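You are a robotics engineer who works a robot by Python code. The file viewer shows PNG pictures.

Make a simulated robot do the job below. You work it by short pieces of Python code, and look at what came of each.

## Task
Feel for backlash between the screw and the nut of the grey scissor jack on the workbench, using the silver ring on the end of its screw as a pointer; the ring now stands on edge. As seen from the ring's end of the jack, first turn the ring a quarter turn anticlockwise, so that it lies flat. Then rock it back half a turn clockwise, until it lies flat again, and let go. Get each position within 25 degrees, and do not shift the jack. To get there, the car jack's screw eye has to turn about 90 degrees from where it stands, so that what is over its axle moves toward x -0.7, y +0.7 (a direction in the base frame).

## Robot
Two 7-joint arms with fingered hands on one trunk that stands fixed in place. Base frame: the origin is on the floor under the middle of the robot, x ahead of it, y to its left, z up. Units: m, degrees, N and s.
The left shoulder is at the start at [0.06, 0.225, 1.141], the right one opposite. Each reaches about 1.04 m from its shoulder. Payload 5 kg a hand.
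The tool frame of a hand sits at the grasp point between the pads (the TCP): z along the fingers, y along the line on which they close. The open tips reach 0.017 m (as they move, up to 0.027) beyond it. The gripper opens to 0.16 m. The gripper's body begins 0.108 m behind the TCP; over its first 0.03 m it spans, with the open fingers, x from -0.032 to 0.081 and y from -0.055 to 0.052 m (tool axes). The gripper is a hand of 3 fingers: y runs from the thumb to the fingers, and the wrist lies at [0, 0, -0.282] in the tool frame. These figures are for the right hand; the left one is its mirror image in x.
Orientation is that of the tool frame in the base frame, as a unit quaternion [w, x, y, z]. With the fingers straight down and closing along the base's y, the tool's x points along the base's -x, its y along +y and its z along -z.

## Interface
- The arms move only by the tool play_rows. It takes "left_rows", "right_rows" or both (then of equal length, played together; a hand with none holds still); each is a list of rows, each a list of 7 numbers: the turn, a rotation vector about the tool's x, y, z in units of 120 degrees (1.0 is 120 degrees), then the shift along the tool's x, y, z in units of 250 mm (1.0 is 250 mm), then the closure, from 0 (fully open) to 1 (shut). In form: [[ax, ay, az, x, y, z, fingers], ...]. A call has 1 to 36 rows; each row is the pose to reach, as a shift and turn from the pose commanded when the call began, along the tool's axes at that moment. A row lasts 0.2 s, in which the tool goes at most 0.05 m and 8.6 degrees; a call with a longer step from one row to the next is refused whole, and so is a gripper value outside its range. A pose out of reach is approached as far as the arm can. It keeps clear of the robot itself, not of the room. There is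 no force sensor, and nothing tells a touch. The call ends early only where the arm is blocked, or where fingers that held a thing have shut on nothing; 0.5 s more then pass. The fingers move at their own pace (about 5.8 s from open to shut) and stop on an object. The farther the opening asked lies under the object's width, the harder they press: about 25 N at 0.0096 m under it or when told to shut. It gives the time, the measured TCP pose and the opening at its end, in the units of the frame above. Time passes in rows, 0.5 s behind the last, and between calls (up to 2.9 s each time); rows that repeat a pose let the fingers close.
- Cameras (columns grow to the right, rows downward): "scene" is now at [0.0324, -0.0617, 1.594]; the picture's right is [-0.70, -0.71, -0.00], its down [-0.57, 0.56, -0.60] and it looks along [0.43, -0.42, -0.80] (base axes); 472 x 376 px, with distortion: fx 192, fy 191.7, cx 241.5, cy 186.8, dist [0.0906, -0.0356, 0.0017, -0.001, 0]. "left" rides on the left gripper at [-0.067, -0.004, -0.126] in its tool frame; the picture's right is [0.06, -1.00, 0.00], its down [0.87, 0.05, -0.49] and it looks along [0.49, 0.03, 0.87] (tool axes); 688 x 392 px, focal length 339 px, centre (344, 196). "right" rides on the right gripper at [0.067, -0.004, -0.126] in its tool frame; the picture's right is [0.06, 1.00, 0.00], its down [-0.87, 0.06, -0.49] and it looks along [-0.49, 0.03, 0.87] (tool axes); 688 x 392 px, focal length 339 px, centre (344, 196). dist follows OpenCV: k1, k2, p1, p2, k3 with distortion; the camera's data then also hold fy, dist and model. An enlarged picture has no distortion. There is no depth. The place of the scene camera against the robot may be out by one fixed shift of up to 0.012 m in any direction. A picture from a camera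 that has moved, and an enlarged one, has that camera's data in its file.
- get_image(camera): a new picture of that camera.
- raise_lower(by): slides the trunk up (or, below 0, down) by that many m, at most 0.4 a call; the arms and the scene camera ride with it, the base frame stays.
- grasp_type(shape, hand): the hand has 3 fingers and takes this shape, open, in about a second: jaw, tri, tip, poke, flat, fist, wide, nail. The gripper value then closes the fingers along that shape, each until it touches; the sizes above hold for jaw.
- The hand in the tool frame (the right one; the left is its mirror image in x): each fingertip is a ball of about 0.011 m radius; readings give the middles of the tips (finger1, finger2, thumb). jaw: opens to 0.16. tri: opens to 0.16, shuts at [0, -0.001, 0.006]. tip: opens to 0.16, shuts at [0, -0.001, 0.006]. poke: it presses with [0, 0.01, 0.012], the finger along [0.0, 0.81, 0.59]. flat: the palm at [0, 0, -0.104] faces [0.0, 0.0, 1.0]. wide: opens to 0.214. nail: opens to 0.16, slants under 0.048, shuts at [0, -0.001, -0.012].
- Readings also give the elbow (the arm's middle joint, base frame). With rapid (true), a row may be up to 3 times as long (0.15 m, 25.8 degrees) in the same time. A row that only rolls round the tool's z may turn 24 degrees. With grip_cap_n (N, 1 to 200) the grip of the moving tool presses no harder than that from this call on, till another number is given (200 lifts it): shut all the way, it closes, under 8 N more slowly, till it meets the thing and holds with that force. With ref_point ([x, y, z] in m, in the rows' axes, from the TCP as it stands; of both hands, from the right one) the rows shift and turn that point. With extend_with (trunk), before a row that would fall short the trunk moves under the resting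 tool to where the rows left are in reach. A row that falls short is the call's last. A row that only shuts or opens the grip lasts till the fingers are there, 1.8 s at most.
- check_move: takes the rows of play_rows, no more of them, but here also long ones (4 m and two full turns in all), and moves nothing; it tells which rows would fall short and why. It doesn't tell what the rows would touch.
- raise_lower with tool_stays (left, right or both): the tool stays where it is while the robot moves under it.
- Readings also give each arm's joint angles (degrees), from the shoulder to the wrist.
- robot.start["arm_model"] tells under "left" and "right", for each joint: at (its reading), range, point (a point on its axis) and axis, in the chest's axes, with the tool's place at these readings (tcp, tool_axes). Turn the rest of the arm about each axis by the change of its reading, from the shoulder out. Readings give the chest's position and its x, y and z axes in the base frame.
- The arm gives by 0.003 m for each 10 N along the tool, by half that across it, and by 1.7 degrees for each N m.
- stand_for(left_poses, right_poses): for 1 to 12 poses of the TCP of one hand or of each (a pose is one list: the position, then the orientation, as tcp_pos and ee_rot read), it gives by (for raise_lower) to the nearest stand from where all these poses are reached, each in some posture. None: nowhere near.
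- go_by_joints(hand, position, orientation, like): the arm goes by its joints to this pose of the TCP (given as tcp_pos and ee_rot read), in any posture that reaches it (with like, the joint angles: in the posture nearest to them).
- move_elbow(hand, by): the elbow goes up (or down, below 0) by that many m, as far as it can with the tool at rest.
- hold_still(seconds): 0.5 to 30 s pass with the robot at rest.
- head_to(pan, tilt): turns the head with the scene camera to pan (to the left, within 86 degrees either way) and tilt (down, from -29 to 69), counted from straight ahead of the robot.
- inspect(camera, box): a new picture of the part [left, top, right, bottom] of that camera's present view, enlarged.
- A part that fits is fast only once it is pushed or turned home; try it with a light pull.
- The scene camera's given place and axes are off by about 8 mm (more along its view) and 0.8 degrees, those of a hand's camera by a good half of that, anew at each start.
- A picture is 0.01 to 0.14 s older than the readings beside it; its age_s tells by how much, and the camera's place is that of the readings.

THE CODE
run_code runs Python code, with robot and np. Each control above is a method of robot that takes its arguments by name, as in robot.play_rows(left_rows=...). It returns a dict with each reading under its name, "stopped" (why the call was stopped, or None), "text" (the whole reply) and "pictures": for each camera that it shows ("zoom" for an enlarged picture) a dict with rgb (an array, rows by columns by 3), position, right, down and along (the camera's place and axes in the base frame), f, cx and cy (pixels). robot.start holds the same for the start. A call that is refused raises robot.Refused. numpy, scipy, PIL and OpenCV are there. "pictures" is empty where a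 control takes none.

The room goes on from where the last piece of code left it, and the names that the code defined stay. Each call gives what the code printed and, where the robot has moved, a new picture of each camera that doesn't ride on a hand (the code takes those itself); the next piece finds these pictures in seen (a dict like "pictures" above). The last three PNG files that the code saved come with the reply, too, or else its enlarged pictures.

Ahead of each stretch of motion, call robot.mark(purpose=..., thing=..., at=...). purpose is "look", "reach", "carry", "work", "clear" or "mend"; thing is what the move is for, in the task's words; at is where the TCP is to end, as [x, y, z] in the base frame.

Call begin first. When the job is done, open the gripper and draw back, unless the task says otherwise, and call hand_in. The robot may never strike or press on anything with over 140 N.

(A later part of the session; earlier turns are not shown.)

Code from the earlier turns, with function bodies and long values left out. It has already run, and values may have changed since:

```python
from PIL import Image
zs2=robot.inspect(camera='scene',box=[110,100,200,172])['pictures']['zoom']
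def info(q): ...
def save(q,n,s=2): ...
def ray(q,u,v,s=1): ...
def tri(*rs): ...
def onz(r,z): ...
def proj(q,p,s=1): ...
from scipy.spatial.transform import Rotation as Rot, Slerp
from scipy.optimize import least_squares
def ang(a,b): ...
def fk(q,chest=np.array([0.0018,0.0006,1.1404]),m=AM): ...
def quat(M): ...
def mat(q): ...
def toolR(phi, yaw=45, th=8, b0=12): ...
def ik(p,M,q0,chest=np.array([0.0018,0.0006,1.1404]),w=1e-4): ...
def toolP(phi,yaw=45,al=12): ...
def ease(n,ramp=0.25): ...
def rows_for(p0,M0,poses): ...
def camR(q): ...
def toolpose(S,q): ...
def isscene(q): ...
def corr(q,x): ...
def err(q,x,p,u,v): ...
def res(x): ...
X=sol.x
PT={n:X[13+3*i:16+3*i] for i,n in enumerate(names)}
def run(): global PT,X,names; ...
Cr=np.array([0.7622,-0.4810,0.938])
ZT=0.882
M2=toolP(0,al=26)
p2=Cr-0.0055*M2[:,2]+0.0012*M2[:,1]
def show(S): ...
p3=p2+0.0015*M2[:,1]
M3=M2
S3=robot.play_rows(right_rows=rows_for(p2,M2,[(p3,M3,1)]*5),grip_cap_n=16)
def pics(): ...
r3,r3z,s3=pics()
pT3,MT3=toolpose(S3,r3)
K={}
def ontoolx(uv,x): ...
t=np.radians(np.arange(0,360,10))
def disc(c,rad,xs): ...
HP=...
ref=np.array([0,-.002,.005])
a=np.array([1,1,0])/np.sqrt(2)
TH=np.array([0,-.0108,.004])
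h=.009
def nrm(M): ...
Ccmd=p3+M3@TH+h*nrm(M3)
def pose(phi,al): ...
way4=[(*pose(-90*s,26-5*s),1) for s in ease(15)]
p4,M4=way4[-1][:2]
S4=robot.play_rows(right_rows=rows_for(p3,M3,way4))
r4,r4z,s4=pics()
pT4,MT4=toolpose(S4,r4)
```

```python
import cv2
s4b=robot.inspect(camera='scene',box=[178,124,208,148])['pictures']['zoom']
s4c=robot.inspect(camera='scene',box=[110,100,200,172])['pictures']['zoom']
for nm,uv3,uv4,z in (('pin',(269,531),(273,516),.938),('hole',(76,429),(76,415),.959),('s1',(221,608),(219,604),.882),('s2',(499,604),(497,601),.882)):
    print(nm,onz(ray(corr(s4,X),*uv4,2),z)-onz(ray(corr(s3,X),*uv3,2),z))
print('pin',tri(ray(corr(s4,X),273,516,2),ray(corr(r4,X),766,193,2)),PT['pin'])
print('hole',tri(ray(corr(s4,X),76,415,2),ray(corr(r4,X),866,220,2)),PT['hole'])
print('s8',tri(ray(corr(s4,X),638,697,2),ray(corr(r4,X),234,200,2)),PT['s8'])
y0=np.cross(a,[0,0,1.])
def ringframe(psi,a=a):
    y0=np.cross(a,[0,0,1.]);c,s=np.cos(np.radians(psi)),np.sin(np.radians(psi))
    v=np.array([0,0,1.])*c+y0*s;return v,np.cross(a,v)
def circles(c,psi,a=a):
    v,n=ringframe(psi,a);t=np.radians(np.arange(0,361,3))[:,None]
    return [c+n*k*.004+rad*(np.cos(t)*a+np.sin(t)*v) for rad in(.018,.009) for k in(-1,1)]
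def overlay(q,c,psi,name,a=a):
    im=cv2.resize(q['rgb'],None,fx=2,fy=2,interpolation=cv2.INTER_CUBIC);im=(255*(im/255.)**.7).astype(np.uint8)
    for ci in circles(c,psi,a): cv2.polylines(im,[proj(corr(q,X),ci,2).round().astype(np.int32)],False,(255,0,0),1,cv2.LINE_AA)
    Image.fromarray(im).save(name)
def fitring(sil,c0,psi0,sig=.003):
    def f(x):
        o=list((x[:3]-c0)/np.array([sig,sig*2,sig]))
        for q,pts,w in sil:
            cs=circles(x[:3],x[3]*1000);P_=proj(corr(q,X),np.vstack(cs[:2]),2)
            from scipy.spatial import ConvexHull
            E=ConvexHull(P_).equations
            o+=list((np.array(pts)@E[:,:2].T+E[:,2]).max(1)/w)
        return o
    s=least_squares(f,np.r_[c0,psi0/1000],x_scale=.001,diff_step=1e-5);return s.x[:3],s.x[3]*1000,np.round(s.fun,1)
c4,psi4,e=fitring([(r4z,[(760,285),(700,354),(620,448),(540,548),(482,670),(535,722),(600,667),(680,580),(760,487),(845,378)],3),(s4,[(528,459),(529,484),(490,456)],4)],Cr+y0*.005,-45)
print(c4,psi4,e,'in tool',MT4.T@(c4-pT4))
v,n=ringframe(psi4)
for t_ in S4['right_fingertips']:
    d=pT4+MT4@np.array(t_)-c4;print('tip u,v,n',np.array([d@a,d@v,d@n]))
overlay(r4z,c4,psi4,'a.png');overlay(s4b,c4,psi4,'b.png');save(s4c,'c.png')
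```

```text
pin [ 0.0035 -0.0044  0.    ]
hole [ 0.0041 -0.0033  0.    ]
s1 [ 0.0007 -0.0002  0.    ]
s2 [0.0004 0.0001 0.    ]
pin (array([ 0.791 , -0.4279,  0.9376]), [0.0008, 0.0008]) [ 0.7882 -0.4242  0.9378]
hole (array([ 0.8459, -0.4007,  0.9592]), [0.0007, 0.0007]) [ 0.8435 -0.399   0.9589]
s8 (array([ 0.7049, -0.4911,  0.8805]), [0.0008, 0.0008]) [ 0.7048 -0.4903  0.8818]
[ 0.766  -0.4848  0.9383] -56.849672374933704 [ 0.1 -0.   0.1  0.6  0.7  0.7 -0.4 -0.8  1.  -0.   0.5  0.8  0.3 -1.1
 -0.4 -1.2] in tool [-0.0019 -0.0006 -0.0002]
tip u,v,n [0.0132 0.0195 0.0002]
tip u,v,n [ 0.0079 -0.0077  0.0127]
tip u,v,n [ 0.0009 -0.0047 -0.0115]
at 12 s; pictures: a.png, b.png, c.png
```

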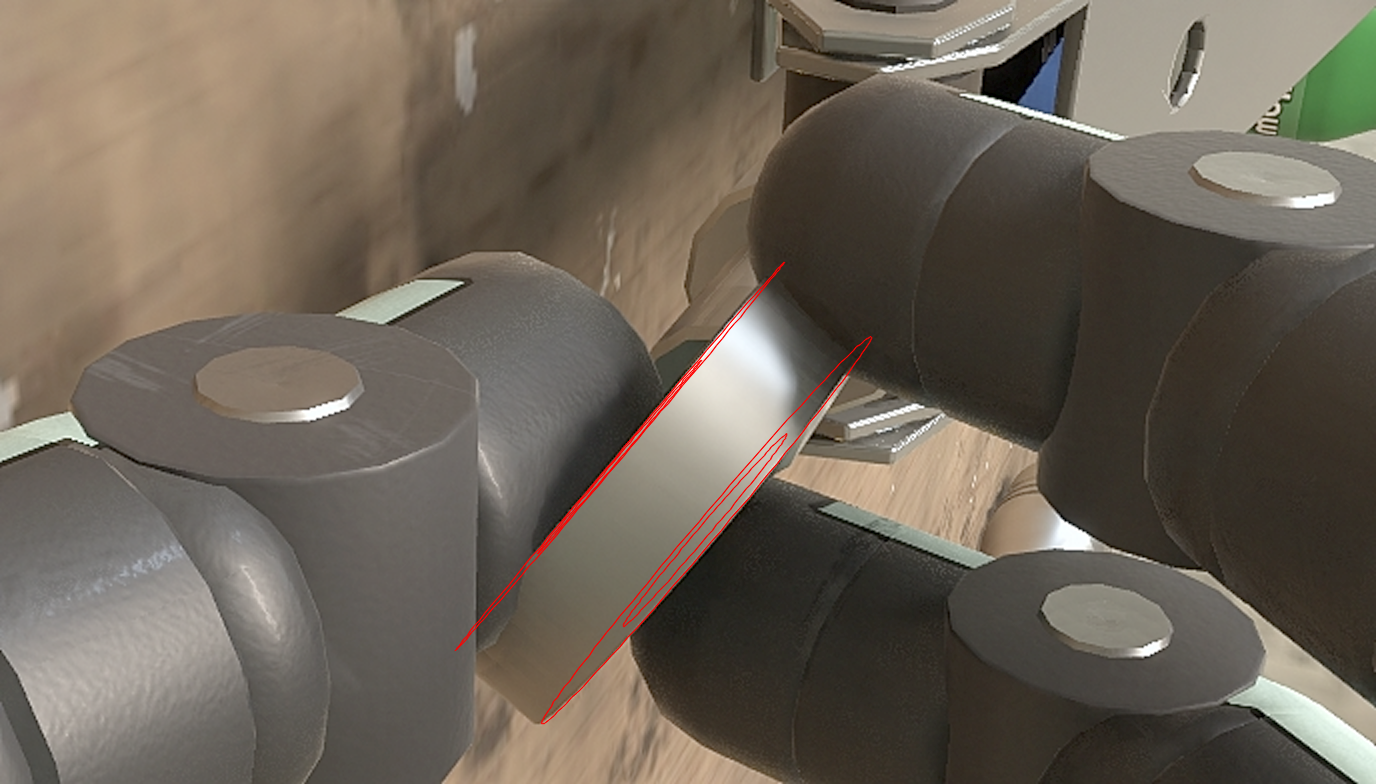

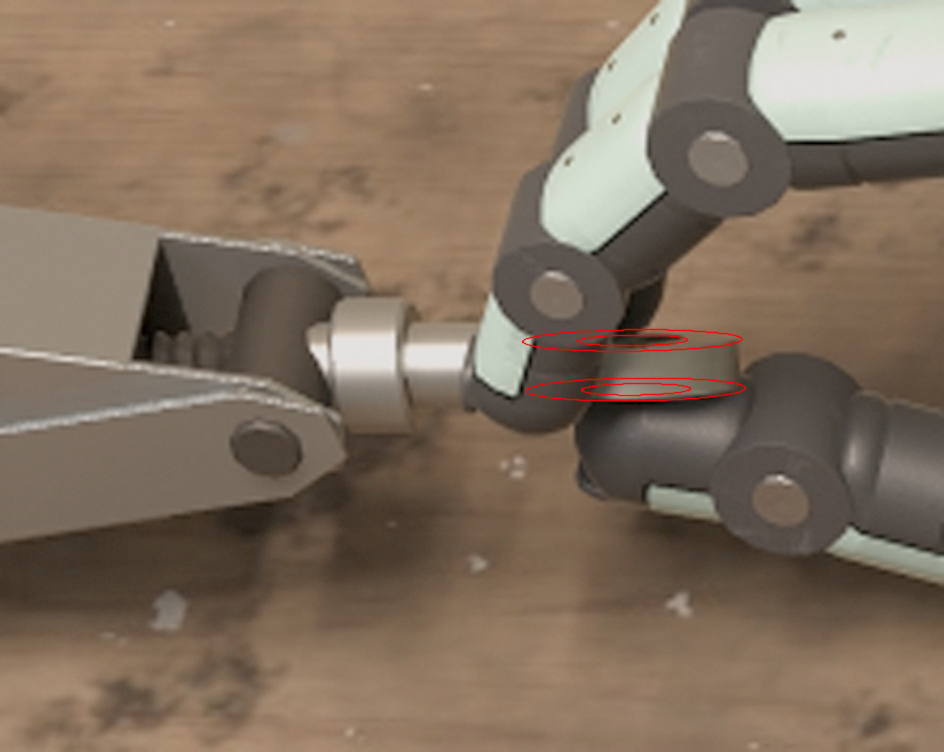

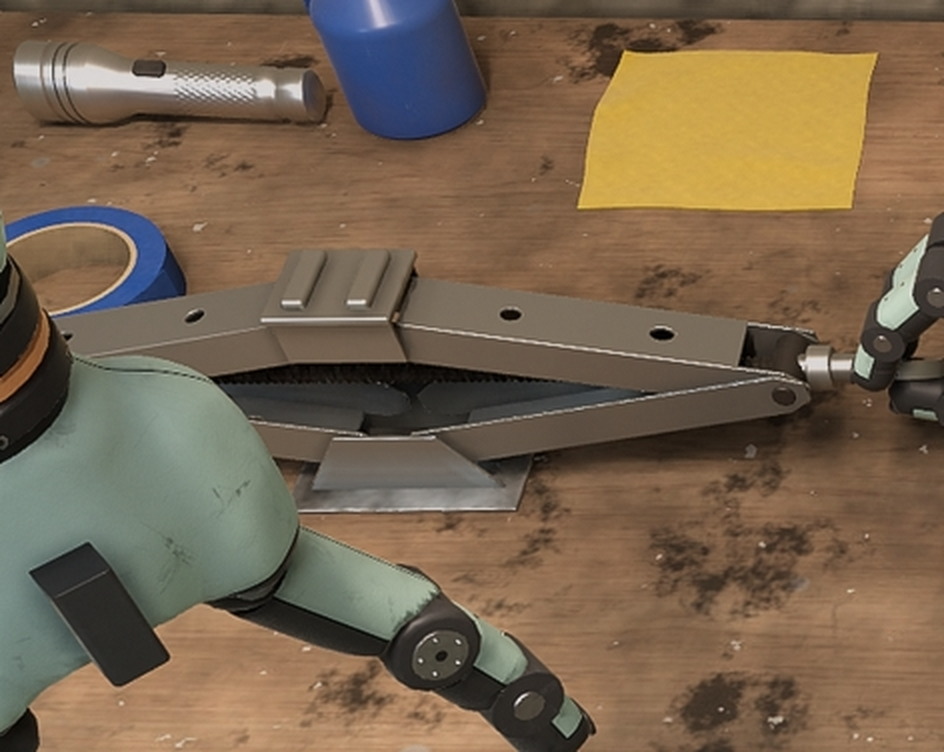

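```python
r4b=robot.inspect(camera='right',box=[330,5,500,125])['pictures']['zoom'];save(r4b,'a.png')
s4d=robot.inspect(camera='scene',box=[130,118,170,152])['pictures']['zoom'];save(s4d,'b.png')
b0=PT['base'];pts=np.array([b0,b0+a*.113,b0+y0*.08,PT['pin'],PT['c1'],PT['hole']])
print(proj(corr(r4b,X),pts,2));print(proj(corr(s4d,X),pts,2))
A=cv2.cvtColor(zs2['rgb'],cv2.COLOR_RGB2GRAY).astype(np.float32);B=cv2.cvtColor(s4c['rgb'],cv2.COLOR_RGB2GRAY).astype(np.float32)
sh,_=cv2.phaseCorrelate(A[:120,:440],B[:120,:440]);print(sh)
B2=cv2.warpAffine(B,np.float32([[1,0,-sh[0]],[0,1,-sh[1]]]),B.shape[::-1])
im=np.dstack([A,B2,B2]).clip(0,255).astype(np.uint8)[110:280,100:472]
Image.fromarray(cv2.resize(im,None,fx=4,fy=4,interpolation=cv2.INTER_CUBIC)).save('c.png')
```

```text
[[394.481  137.6437]
 [580.7251  97.8382]
 [354.6794 716.7209]
 [495.4957 545.8267]
 [712.0923 566.2136]
 [810.2413 663.3341]]
[[ 684.4305  677.5201]
 [ 207.8679  673.6889]
 [ 763.6327  455.8409]
 [1245.0631  454.4406]
 [1151.131   391.0772]
 [ 992.6706  318.7722]]
(-0.19110373968243266, -0.9445555520732114)
at 12 s; pictures: a.png, b.png, c.png
```

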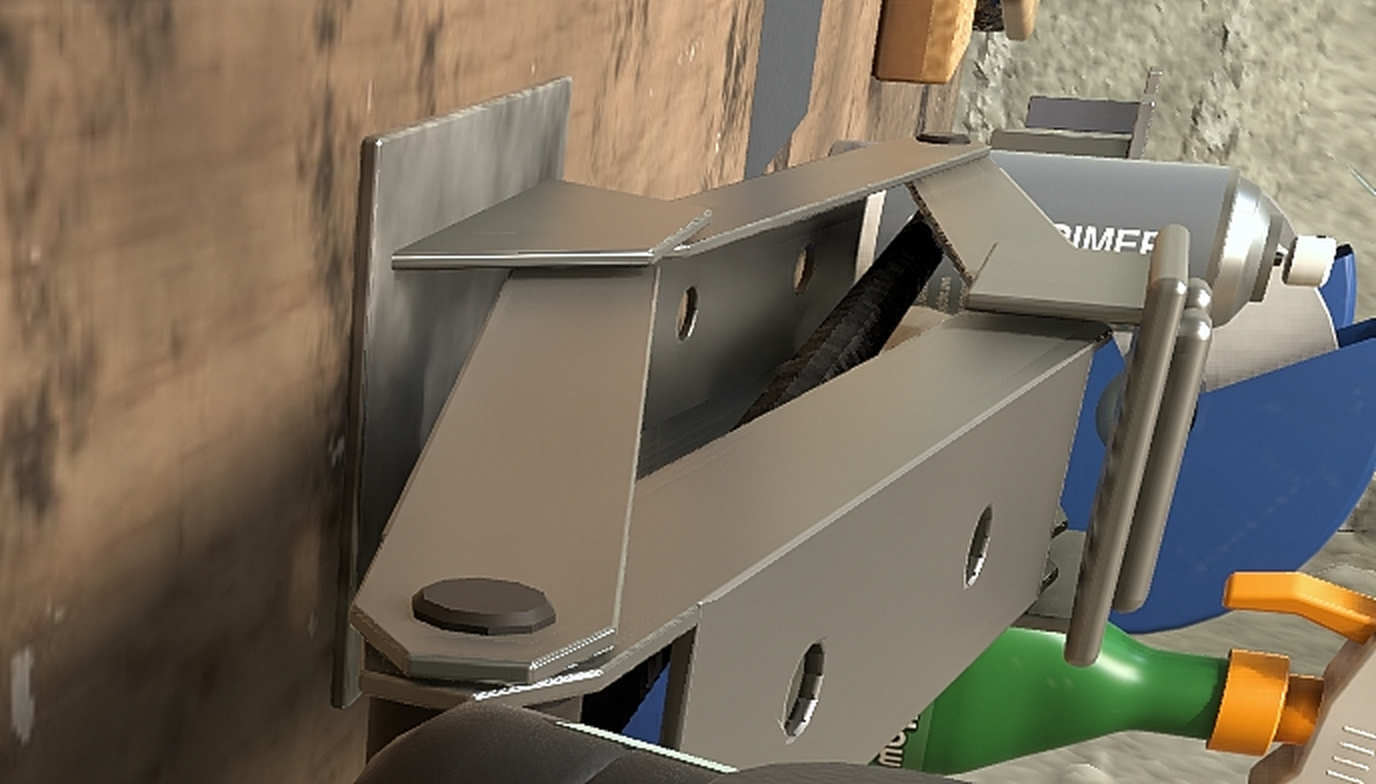

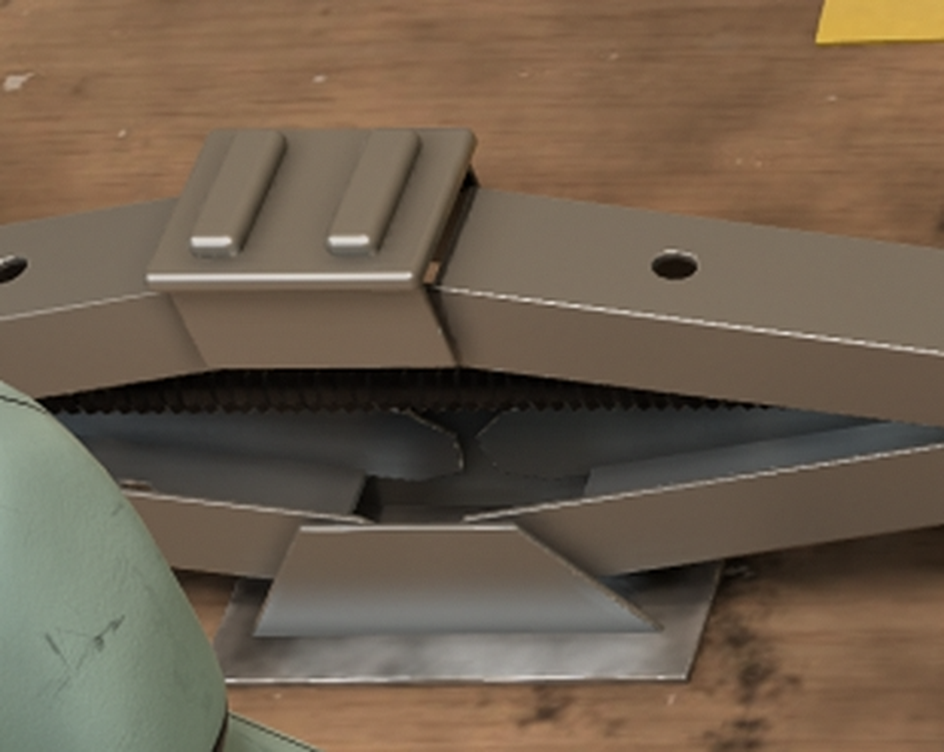

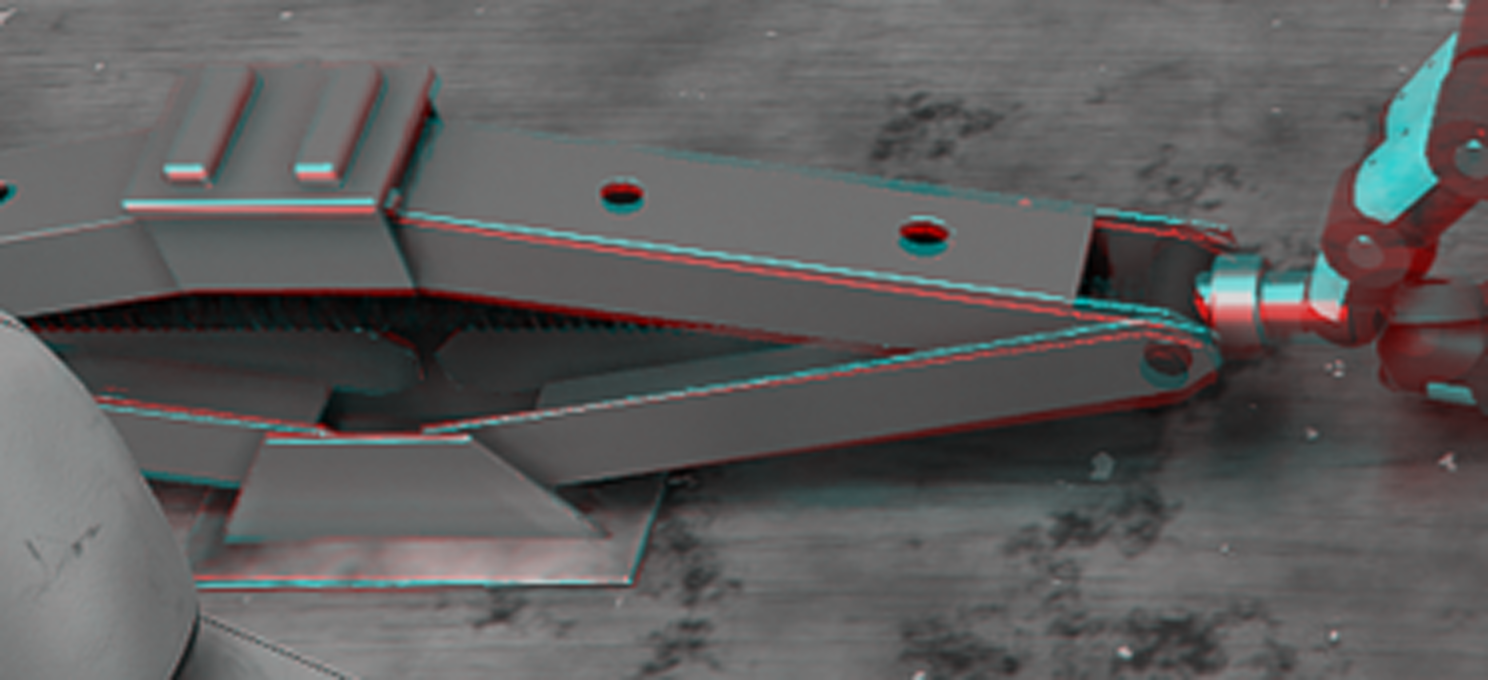

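```python
ct=np.array([-.0019,-.0006,0.]);Ct=np.array([.762,-.4818,.9385])
def clr(p,M): return round(float((HP@M.T+p)[:,2].min()-ZT),4)
def about(ax,d): return Rot.from_rotvec(np.asarray(ax)*np.radians(d)).as_matrix()
q4=np.array(S4['right_joint angles'])
for lab,fn in (('rigid',lambda d:about(a,d)@M4),('roll',lambda d:M4@about([0,0,1.],d))):
    for d in (-15,-20,-25,-30,-35):
        M=fn(d);p=Ct-M@ct;q,e=ik(p,M,q4)
        print(lab,d,q.round(0),round(e,4),fk(q)[2][3],clr(p,M),robot.check_move(right_rows=rows_for(p4,M4,[(p,M,1)]))['text'].split('\n')[0])
```

```text
rigid -15 [  43.   53.    2.   71.   49.   69. -166.] 0.0 [ 0.3158 -0.5136  1.2608] 0.0089 every row is in reach
rigid -20 [  44.   52.    5.   74.   51.   66. -172.] 0.0001 [ 0.3092 -0.5182  1.2633] 0.0086 every row is in reach
rigid -25 [  53.   53.   21.   76.   45.   55. -172.] 0.0001 [ 0.2782 -0.5474  1.2476] 0.0086 every row is in reach
rigid -30 [  61.   56.   34.   78.   39.   46. -172.] 0.0002 [ 0.2524 -0.5692  1.2263] 0.0091 every row is in reach
rigid -35 [  66.   59.   44.   79.   32.   40. -172.] 0.0002 [ 0.2313 -0.585   1.2025] 0.0098 every row is in reach
roll -15 [  42.   56.    1.   63.   41.   76. -163.] 0.0 [ 0.3265 -0.5114  1.2414] 0.0098 every row is in reach
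roll -20 [  42.   56.    2.   63.   40.   76. -167.] 0.0 [ 0.3249 -0.5132  1.2406] 0.01 every row is in reach
roll -25 [  43.   56.    3.   63.   39.   75. -172.] 0.0 [ 0.3232 -0.515   1.2398] 0.0106 every row is in reach
roll -30 [  48.   57.   13.   63.   32.   71. -172.] 0.0001 [ 0.3072 -0.5315  1.2304] 0.0118 every row is in reach
roll -35 [  52.   58.   23.   63.   25.   66. -172.] 0.0001 [ 0.2925 -0.5458  1.2184] 0.0134 every row is in reach
at 12 s; pictures: scene
```

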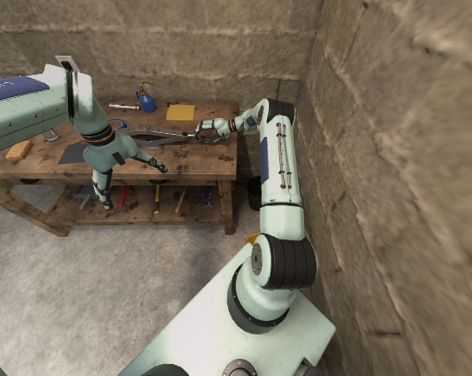

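```python
c_start=p4+M4@ct
way5=[]
for s in ease(9,.35):
    M=about(y0,-1.0*s)@about(a,-32*s)@M4
    way5.append((c_start+(Ct-c_start)*s-M@ct,M,1))
p5,M5=way5[-1][:2];print(M5[:,2],[clr(p,M) for p,M,_ in way5])
robot.mark(purpose='work',thing='silver ring: finish the quarter turn anticlockwise',at=[float(v) for v in p5])
S5=robot.play_rows(right_rows=rows_for(p4,M4,way5))
show(S5);print(p5)
r5,r5z,s5=pics()
pT5,MT5=toolpose(S5,r5);print(np.degrees(Rot.from_matrix(M5.T@MT5).as_rotvec()))
```

```text
[ 0.7906  0.522  -0.3202] [0.0138, 0.0128, 0.0117, 0.0108, 0.0102, 0.01, 0.0101, 0.0103, 0.0105]
None {'right_tcp_pos': [0.7633, -0.4816, 0.9361], 'right_ee_rot': [0.422, 0.17, 0.789, 0.413], 'right_width': 0.0017, 'right_shape': 'jaw', 'right_fingertips': [[0.0148, 0.0139, 0.0079], [-0.0151, 0.0092, 0.0038], [0.0004, -0.0118, 0.0049]], 'right_joint angles': [62.5, 56.6, 37.2, 79.2, 40.0, 42.5, -173.8], 'right_elbow': [0.2409, -0.5732, 1.2211], "right joints allow a turn about the tool's z of": [360.0, -60.0], 'chest position': [0.0005, -0.001, 1.1414]}
[ 0.7608 -0.4803  0.938 ]
[-0.3584 -1.5926  0.9423]
at 15 s; pictures: scene, a.png, b.png, c.png
```

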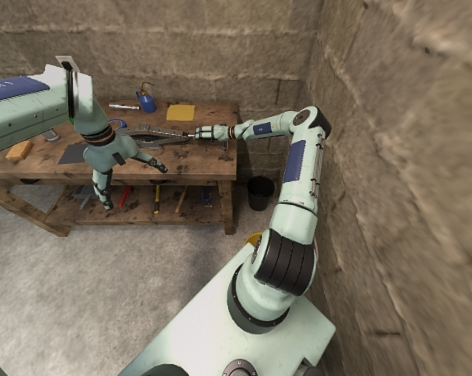

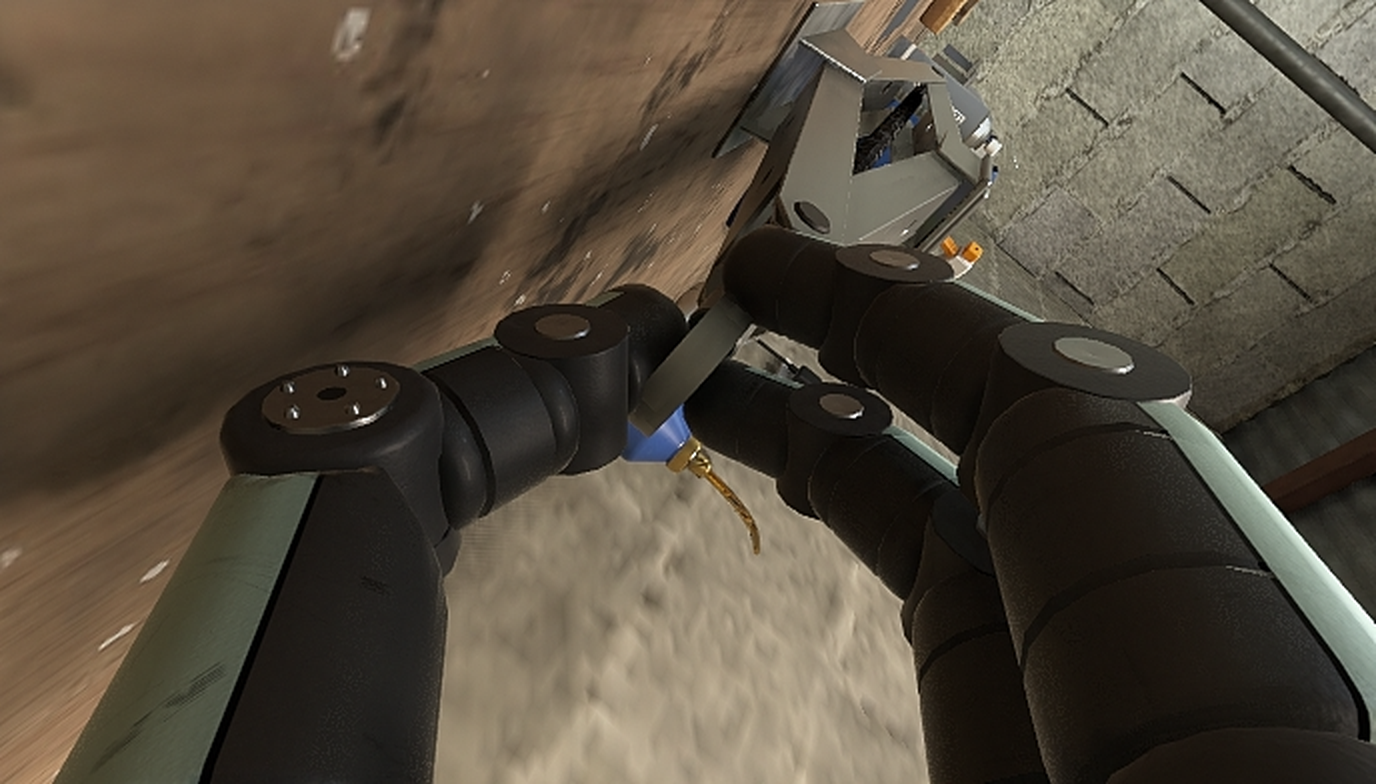

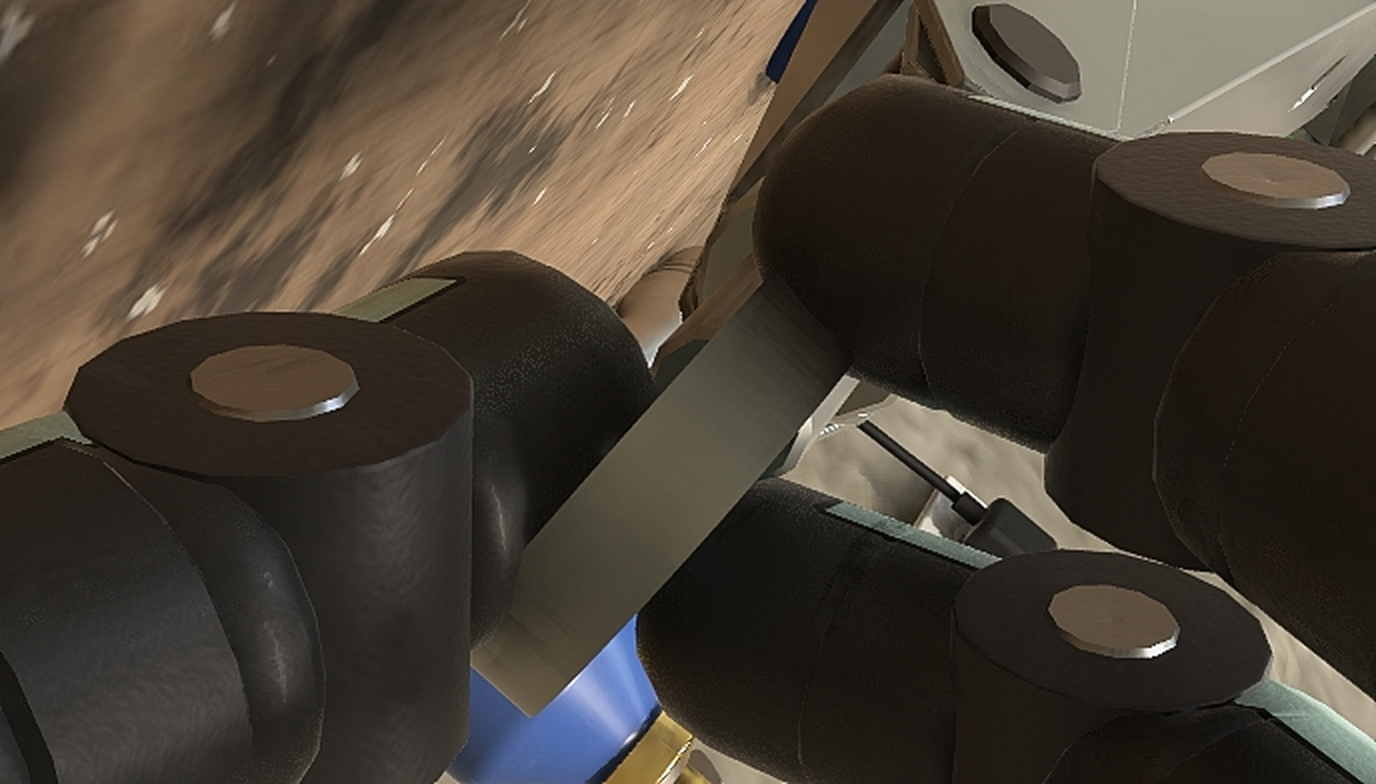

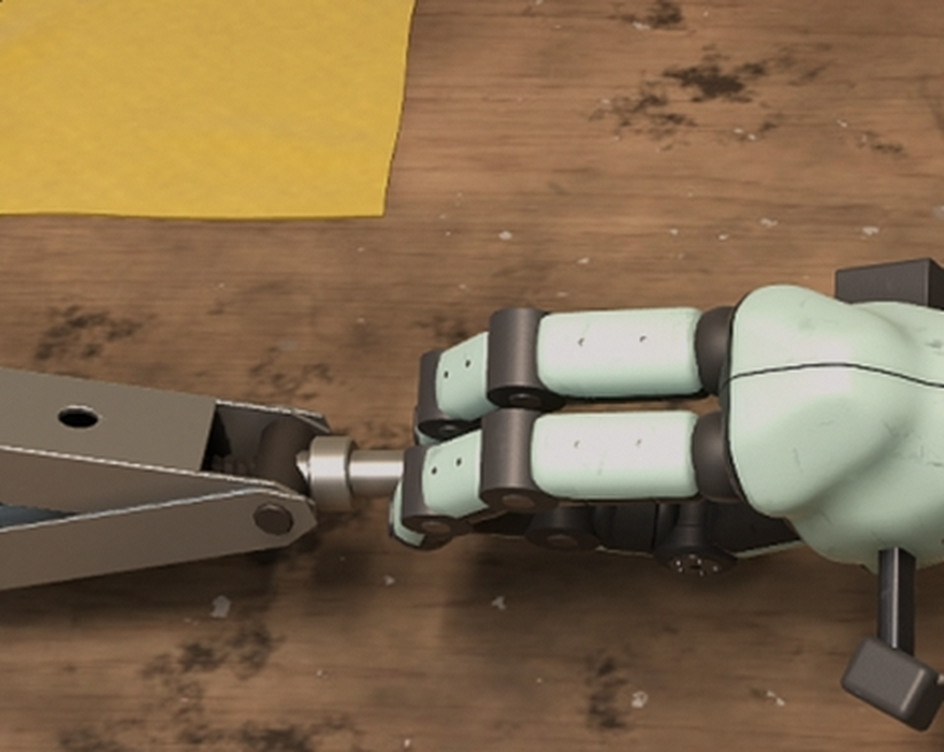

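```python
def refine(q,pairs):
    c=corr(q,X);R0=camR(c)
    def mk(e,c=c):
        o=dict(c);o['position']=c['position']+e[:3];o['right'],o['down'],o['along']=(Rot.from_rotvec(e[3:]).as_matrix()@R0).T;return o
    def f(e): return np.r_[e[:3]/.001,e[3:]/np.radians(.15),np.concatenate([(proj(mk(e),PT[n],2)-uv)/2 for n,uv in pairs])]
    s=least_squares(f,np.zeros(6),x_scale=.001);print('ref',s.x[:3],np.degrees(s.x[3:]),s.fun[6:].round(1));return lambda q2:mk(s.x,corr(q2,X))
fr=refine(r5,[('s8',(350,33)),('s1',(648,137)),('s2',(476,211)),('s3',(545,207)),('s4',(506,276)),('s6',(485,73))])
fs=refine(s5,[('s1',(221,607)),('s2',(499,603)),('s8',(640,699)),('cloth2',(384,215))])
print('pin',tri(ray(fr(r5z),1030,52,2),ray(fs(s5),274,519,2)),PT['pin'])
c5,psi5,e=fitring([(r5z,[(760,285),(700,354),(620,443),(530,543),(473,664),(530,716),(600,655),(680,568),(760,480),(845,372)],3)],pT5+MT5@ct,-85,sig=.001)
print(c5,psi5,e)
s5c=robot.inspect(camera='scene',box=[110,100,200,172])['pictures']['zoom']
def diffpic(q,name):
    B=cv2.cvtColor(q['rgb'],cv2.COLOR_RGB2GRAY).astype(np.float32)
    sh,_=cv2.phaseCorrelate(A[:120,:440],B[:120,:440]);print(sh)
    B2=cv2.warpAffine(B,np.float32([[1,0,-sh[0]],[0,1,-sh[1]]]),B.shape[::-1])
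    im=np.dstack([A,B2,B2]).clip(0,255).astype(np.uint8)[110:280,100:472]
    Image.fromarray(cv2.resize(im,None,fx=4,fy=4,interpolation=cv2.INTER_CUBIC)).save(name)
diffpic(s5c,'c.png')
overlay(r5z,c5,psi5,'a.png')
r5b=robot.inspect(camera='right',box=[330,0,520,125])['pictures']['zoom'];save(r5b,'b.png');print(proj(fr(r5b),pts,2))
```

```text
ref [-0.0138 -0.0032  0.0107] [ 1.5502 -0.0262  0.6487] [ -7.3   6.3 -15.3   1.2 -11.3  -1.9 -11.7  -1.1  -9.9  -2.3  63.2  -3.7]
ref [ 0.0002 -0.      0.    ] [ 0.0218 -0.0236 -0.0194] [-0.1 -0.3  0.3 -0.2 -0.5  0.   0.2  0.4]
pin (array([ 0.7803, -0.4236,  0.9501]), [0.0023, 0.0023]) [ 0.7882 -0.4242  0.9378]
[ 0.7645 -0.4831  0.9388] -88.0480082854956 [ 0.1  0.   2.1  0.4 -0.4 -0.3  0.2 -0.2  0.2  0.2  0.2  0.7 -0.8]
(0.17883977203052837, -0.2868516936973293)
[[466.9176  34.0695]
 [612.369   32.2613]
 [171.4979 508.9105]
 [435.3169 606.9585]
 [576.723  690.3444]
 [587.5574 755.5412]]
at 15 s; pictures: c.png, a.png, b.png
```

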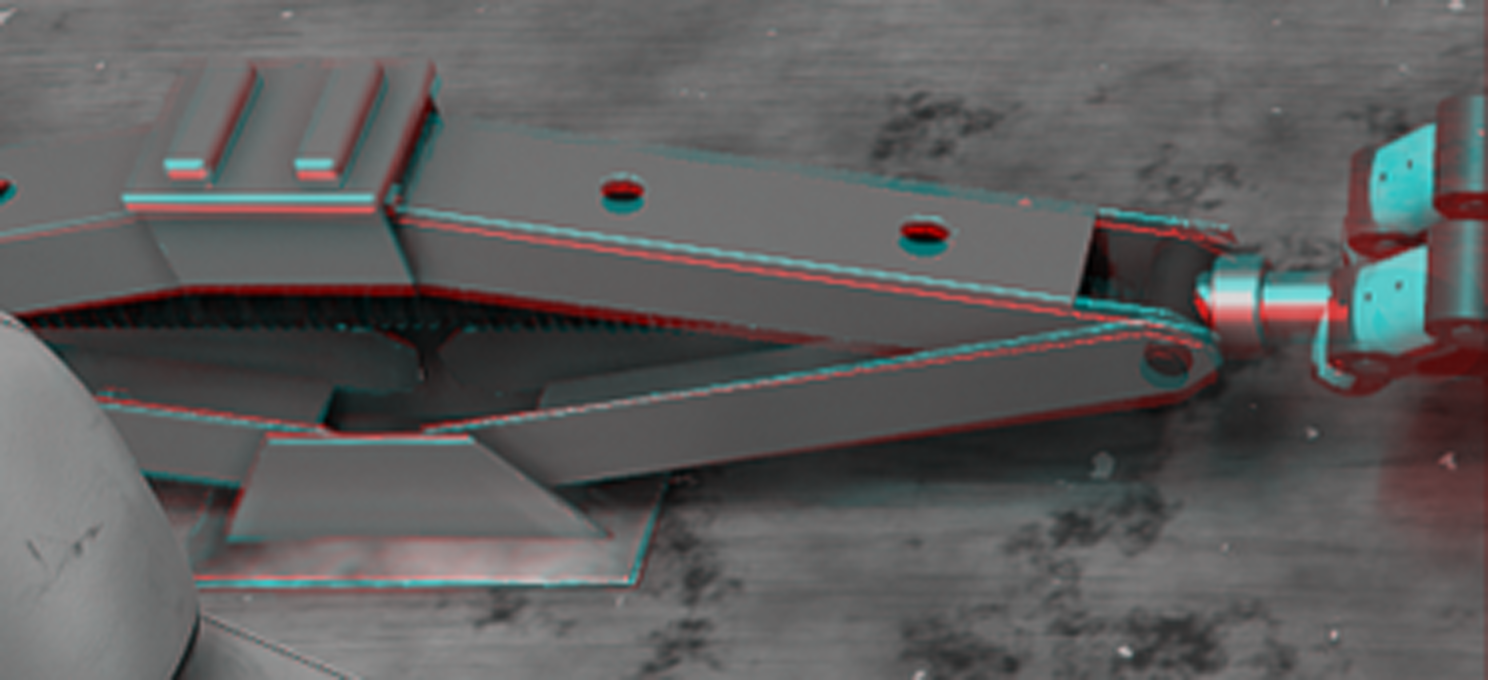

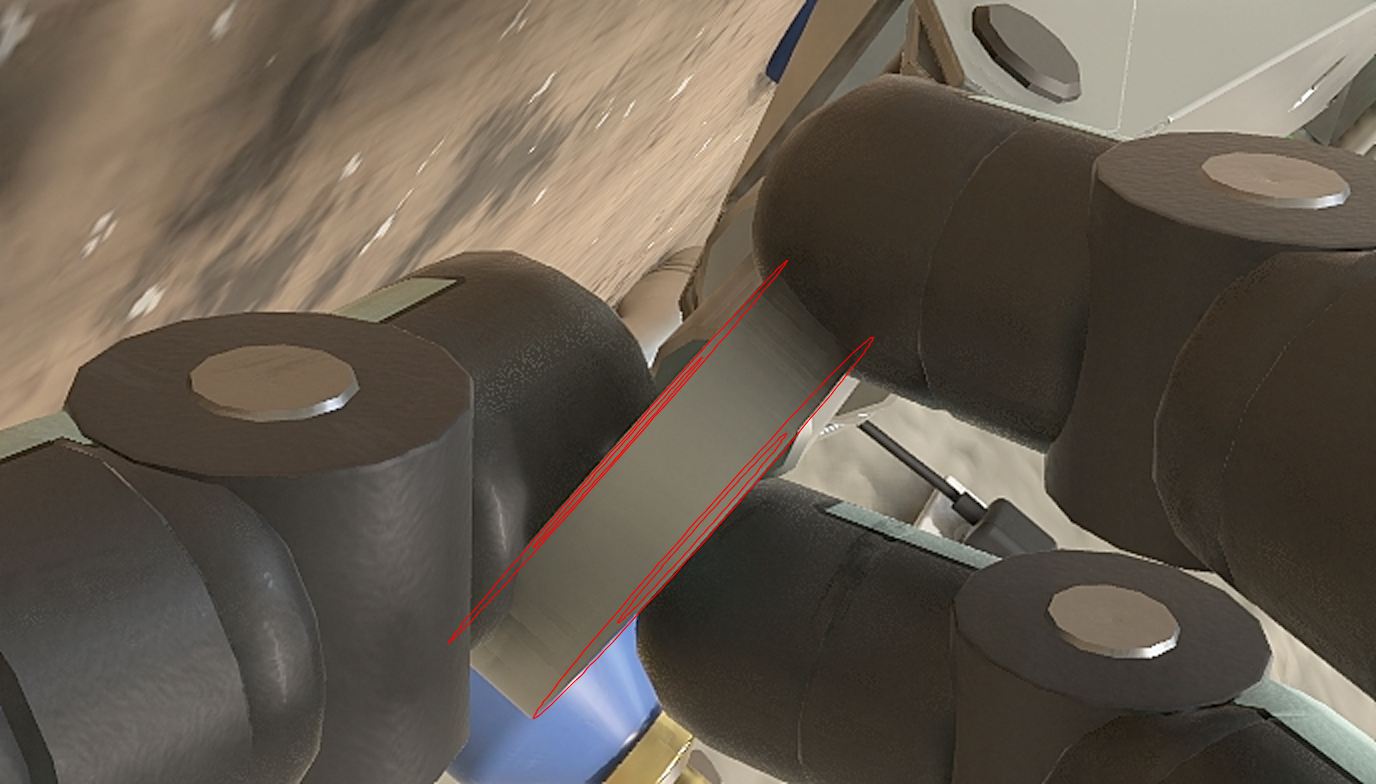

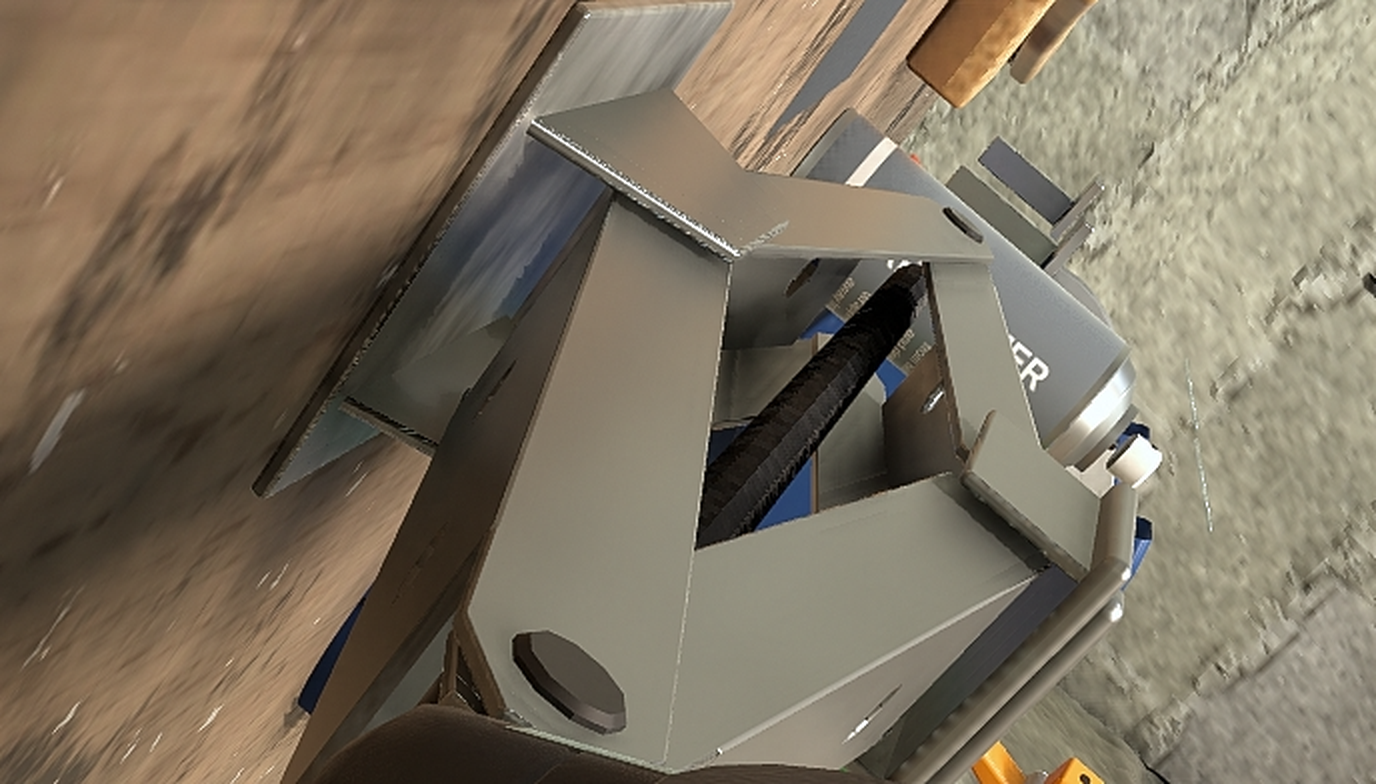

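```python
fr=refine(r5,[('s8',(350,33)),('s1',(648,137)),('s2',(476,211)),('s3',(545,207)),('s4',(506,276))])
pin5,e=tri(ray(fr(r5z),1030,52,2),ray(fs(s5),274,519,2));d=pin5-PT['pin'];print('pin shift a,y0,z',d@a,d@y0,d[2],e)
print(proj(fr(r5b),pts,2))
cc=corr(r5,X);c5r=fr(r5)['position']+camR(fr(r5))@camR(cc).T@(c5-cc['position']);d=c5r-Cr;print('ring',c5r,d@a,d@y0,d[2])
print('ring in tool',MT5.T@(c5-pT5),'axis in tool',MT5.T@a,M5.T@a)
print(ang(onz(ray(corr(zs2,X),516,511,2),.885),onz(ray(corr(zs2,X),300,509,2),.885)),ang(onz(ray(corr(s4d,X),689,680,2),.885),onz(ray(corr(s4d,X),226,681,2),.885)))
v,n=ringframe(psi5)
for t_ in S5['right_fingertips']:
    d=pT5+MT5@np.array(t_)-c5;print('tip u,v,n',np.array([d@a,d@v,d@n]))
```

```text
ref [-0.0002  0.0003  0.001 ] [ 0.0403 -0.1207 -0.0813] [ 0.2 -0.6 -0.1  0.6 -0.5  0.2  0.7  0.3  0.   0.6]
pin shift a,y0,z -0.001148902418372064 0.002719725368602339 0.0022193001658590283 [0.0001, 0.0001]
[[589.011   15.211 ]
 [724.4829  17.3816]
 [256.5384 507.4584]
 [576.6637 634.4788]
 [716.9482 724.3063]
 [708.5835 786.7142]]
ring [ 0.7644 -0.483   0.9401] 0.00012589872936464325 0.0029181499427640327 0.0021240486894681387
ring in tool [-0.003   0.0011 -0.0006] axis in tool [0.0227 0.3662 0.9303] [-0.0092  0.3721  0.9281]
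(np.float64(44.87685991167592), np.float64(0.10830457652603173)) (np.float64(45.848567536111545), np.float64(0.10917064306278379))
tip u,v,n [ 0.013   0.0195 -0.0024]
tip u,v,n [ 0.0068 -0.0069  0.0117]
tip u,v,n [ 0.0005 -0.0049 -0.0136]
at 15 s; pictures: none, as the robot has not moved
```

```python
from scipy.interpolate import PchipInterpolator as PC
B0=toolP(0,al=0)
def tiltR(ax,ay): return Rot.from_rotvec(np.radians([ay,-ax,0])).as_matrix()
def ori(phi,ax,ay): return about(a,phi)@B0@tiltR(ax,ay)
sol=least_squares(lambda x:Rot.from_matrix(ori(*x).T@M5).as_rotvec(),[-122,0,21]).x;print(sol)
ph5,ax5,ay5=sol
ct5=MT5.T@(c5-pT5);cw5=p5+M5@ct5;print(cw5)
def cw(psi): return np.array([.762,-.4818,.9385-.0022*psi/90])
def cn(ay): return np.array([0,-.0015,.0042-.009*np.sin(np.radians(ay))])
keys=np.array([
 [ph5,ax5,ay5,*ct5,*cw5],
 [-90,4,19.5,*(.5*ct5+.5*cn(19.5)),*cw(-75)],
 [-60,7,16,*cn(16),*cw(-60)],
 [-30,9.5,8.5,*cn(8.5),*cw(-35)],
 [0,10,0,*cn(0),*cw(-5)]])
F=PC(keys[:,0],keys[:,1:])
def poseF(F,ph):
    k=F(ph);M=ori(ph,k[0],k[1]);return k[5:8]-M@k[2:5],M
way6=[(*poseF(F,ph5*(1-s)),1) for s in ease(19,.2)]
print([clr(p,M) for p,M,_ in way6])
p6,M6=way6[-1][:2]
rows=rows_for(p5,M5,way6);chk=robot.check_move(right_rows=rows)['text'];print(chk)
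assert chk.startswith('every') and min(clr(p,M) for p,M,_ in way6)>.008
robot.mark(purpose='work',thing='silver ring: half turn back clockwise',at=[float(v) for v in p6])
S6=robot.play_rows(right_rows=rows,grip_cap_n=25)
show(S6);print(p6)
r6,r6z,s6=pics()
pT6,MT6=toolpose(S6,r6);print(np.degrees(Rot.from_matrix(M6.T@MT6).as_rotvec()))
```

```text
[-122.0984   -0.543    21.8474]
[ 0.7621 -0.4817  0.9406]
[0.0101, 0.0094, 0.0089, 0.0092, 0.0104, 0.0115, 0.0105, 0.0103, 0.0108, 0.012, 0.0138, 0.0166, 0.0203, 0.0245, 0.0272, 0.0313, 0.0331, 0.0306, 0.0297]
every row is in reach
right fingertips at the last pose, as now bent (base frame): [[0.778, -0.488, 0.952], [0.767, -0.491, 0.923], [0.755, -0.473, 0.938]]
None {'right_tcp_pos': [0.7593, -0.4863, 0.9394], 'right_ee_rot': [-0.244, 0.706, 0.293, 0.596], 'right_width': 0.0, 'right_shape': 'jaw', 'right_fingertips': [[0.0151, 0.0026, 0.0027], [-0.015, 0.01, 0.0071], [0.0002, -0.0041, 0.0023]], 'right_joint angles': [49.5, 61.9, 12.6, 59.0, 38.8, 80.7, -62.8], 'right_elbow': [0.3111, -0.5403, 1.1942], "right joints allow a turn about the tool's z of": [250.0, -150.0], 'chest position': [0.0002, -0.0008, 1.1414]}
[ 0.7601 -0.4858  0.9394]
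[-0.1635  0.033  -0.249 ]
at 19 s; pictures: scene, a.png, b.png, c.png
```

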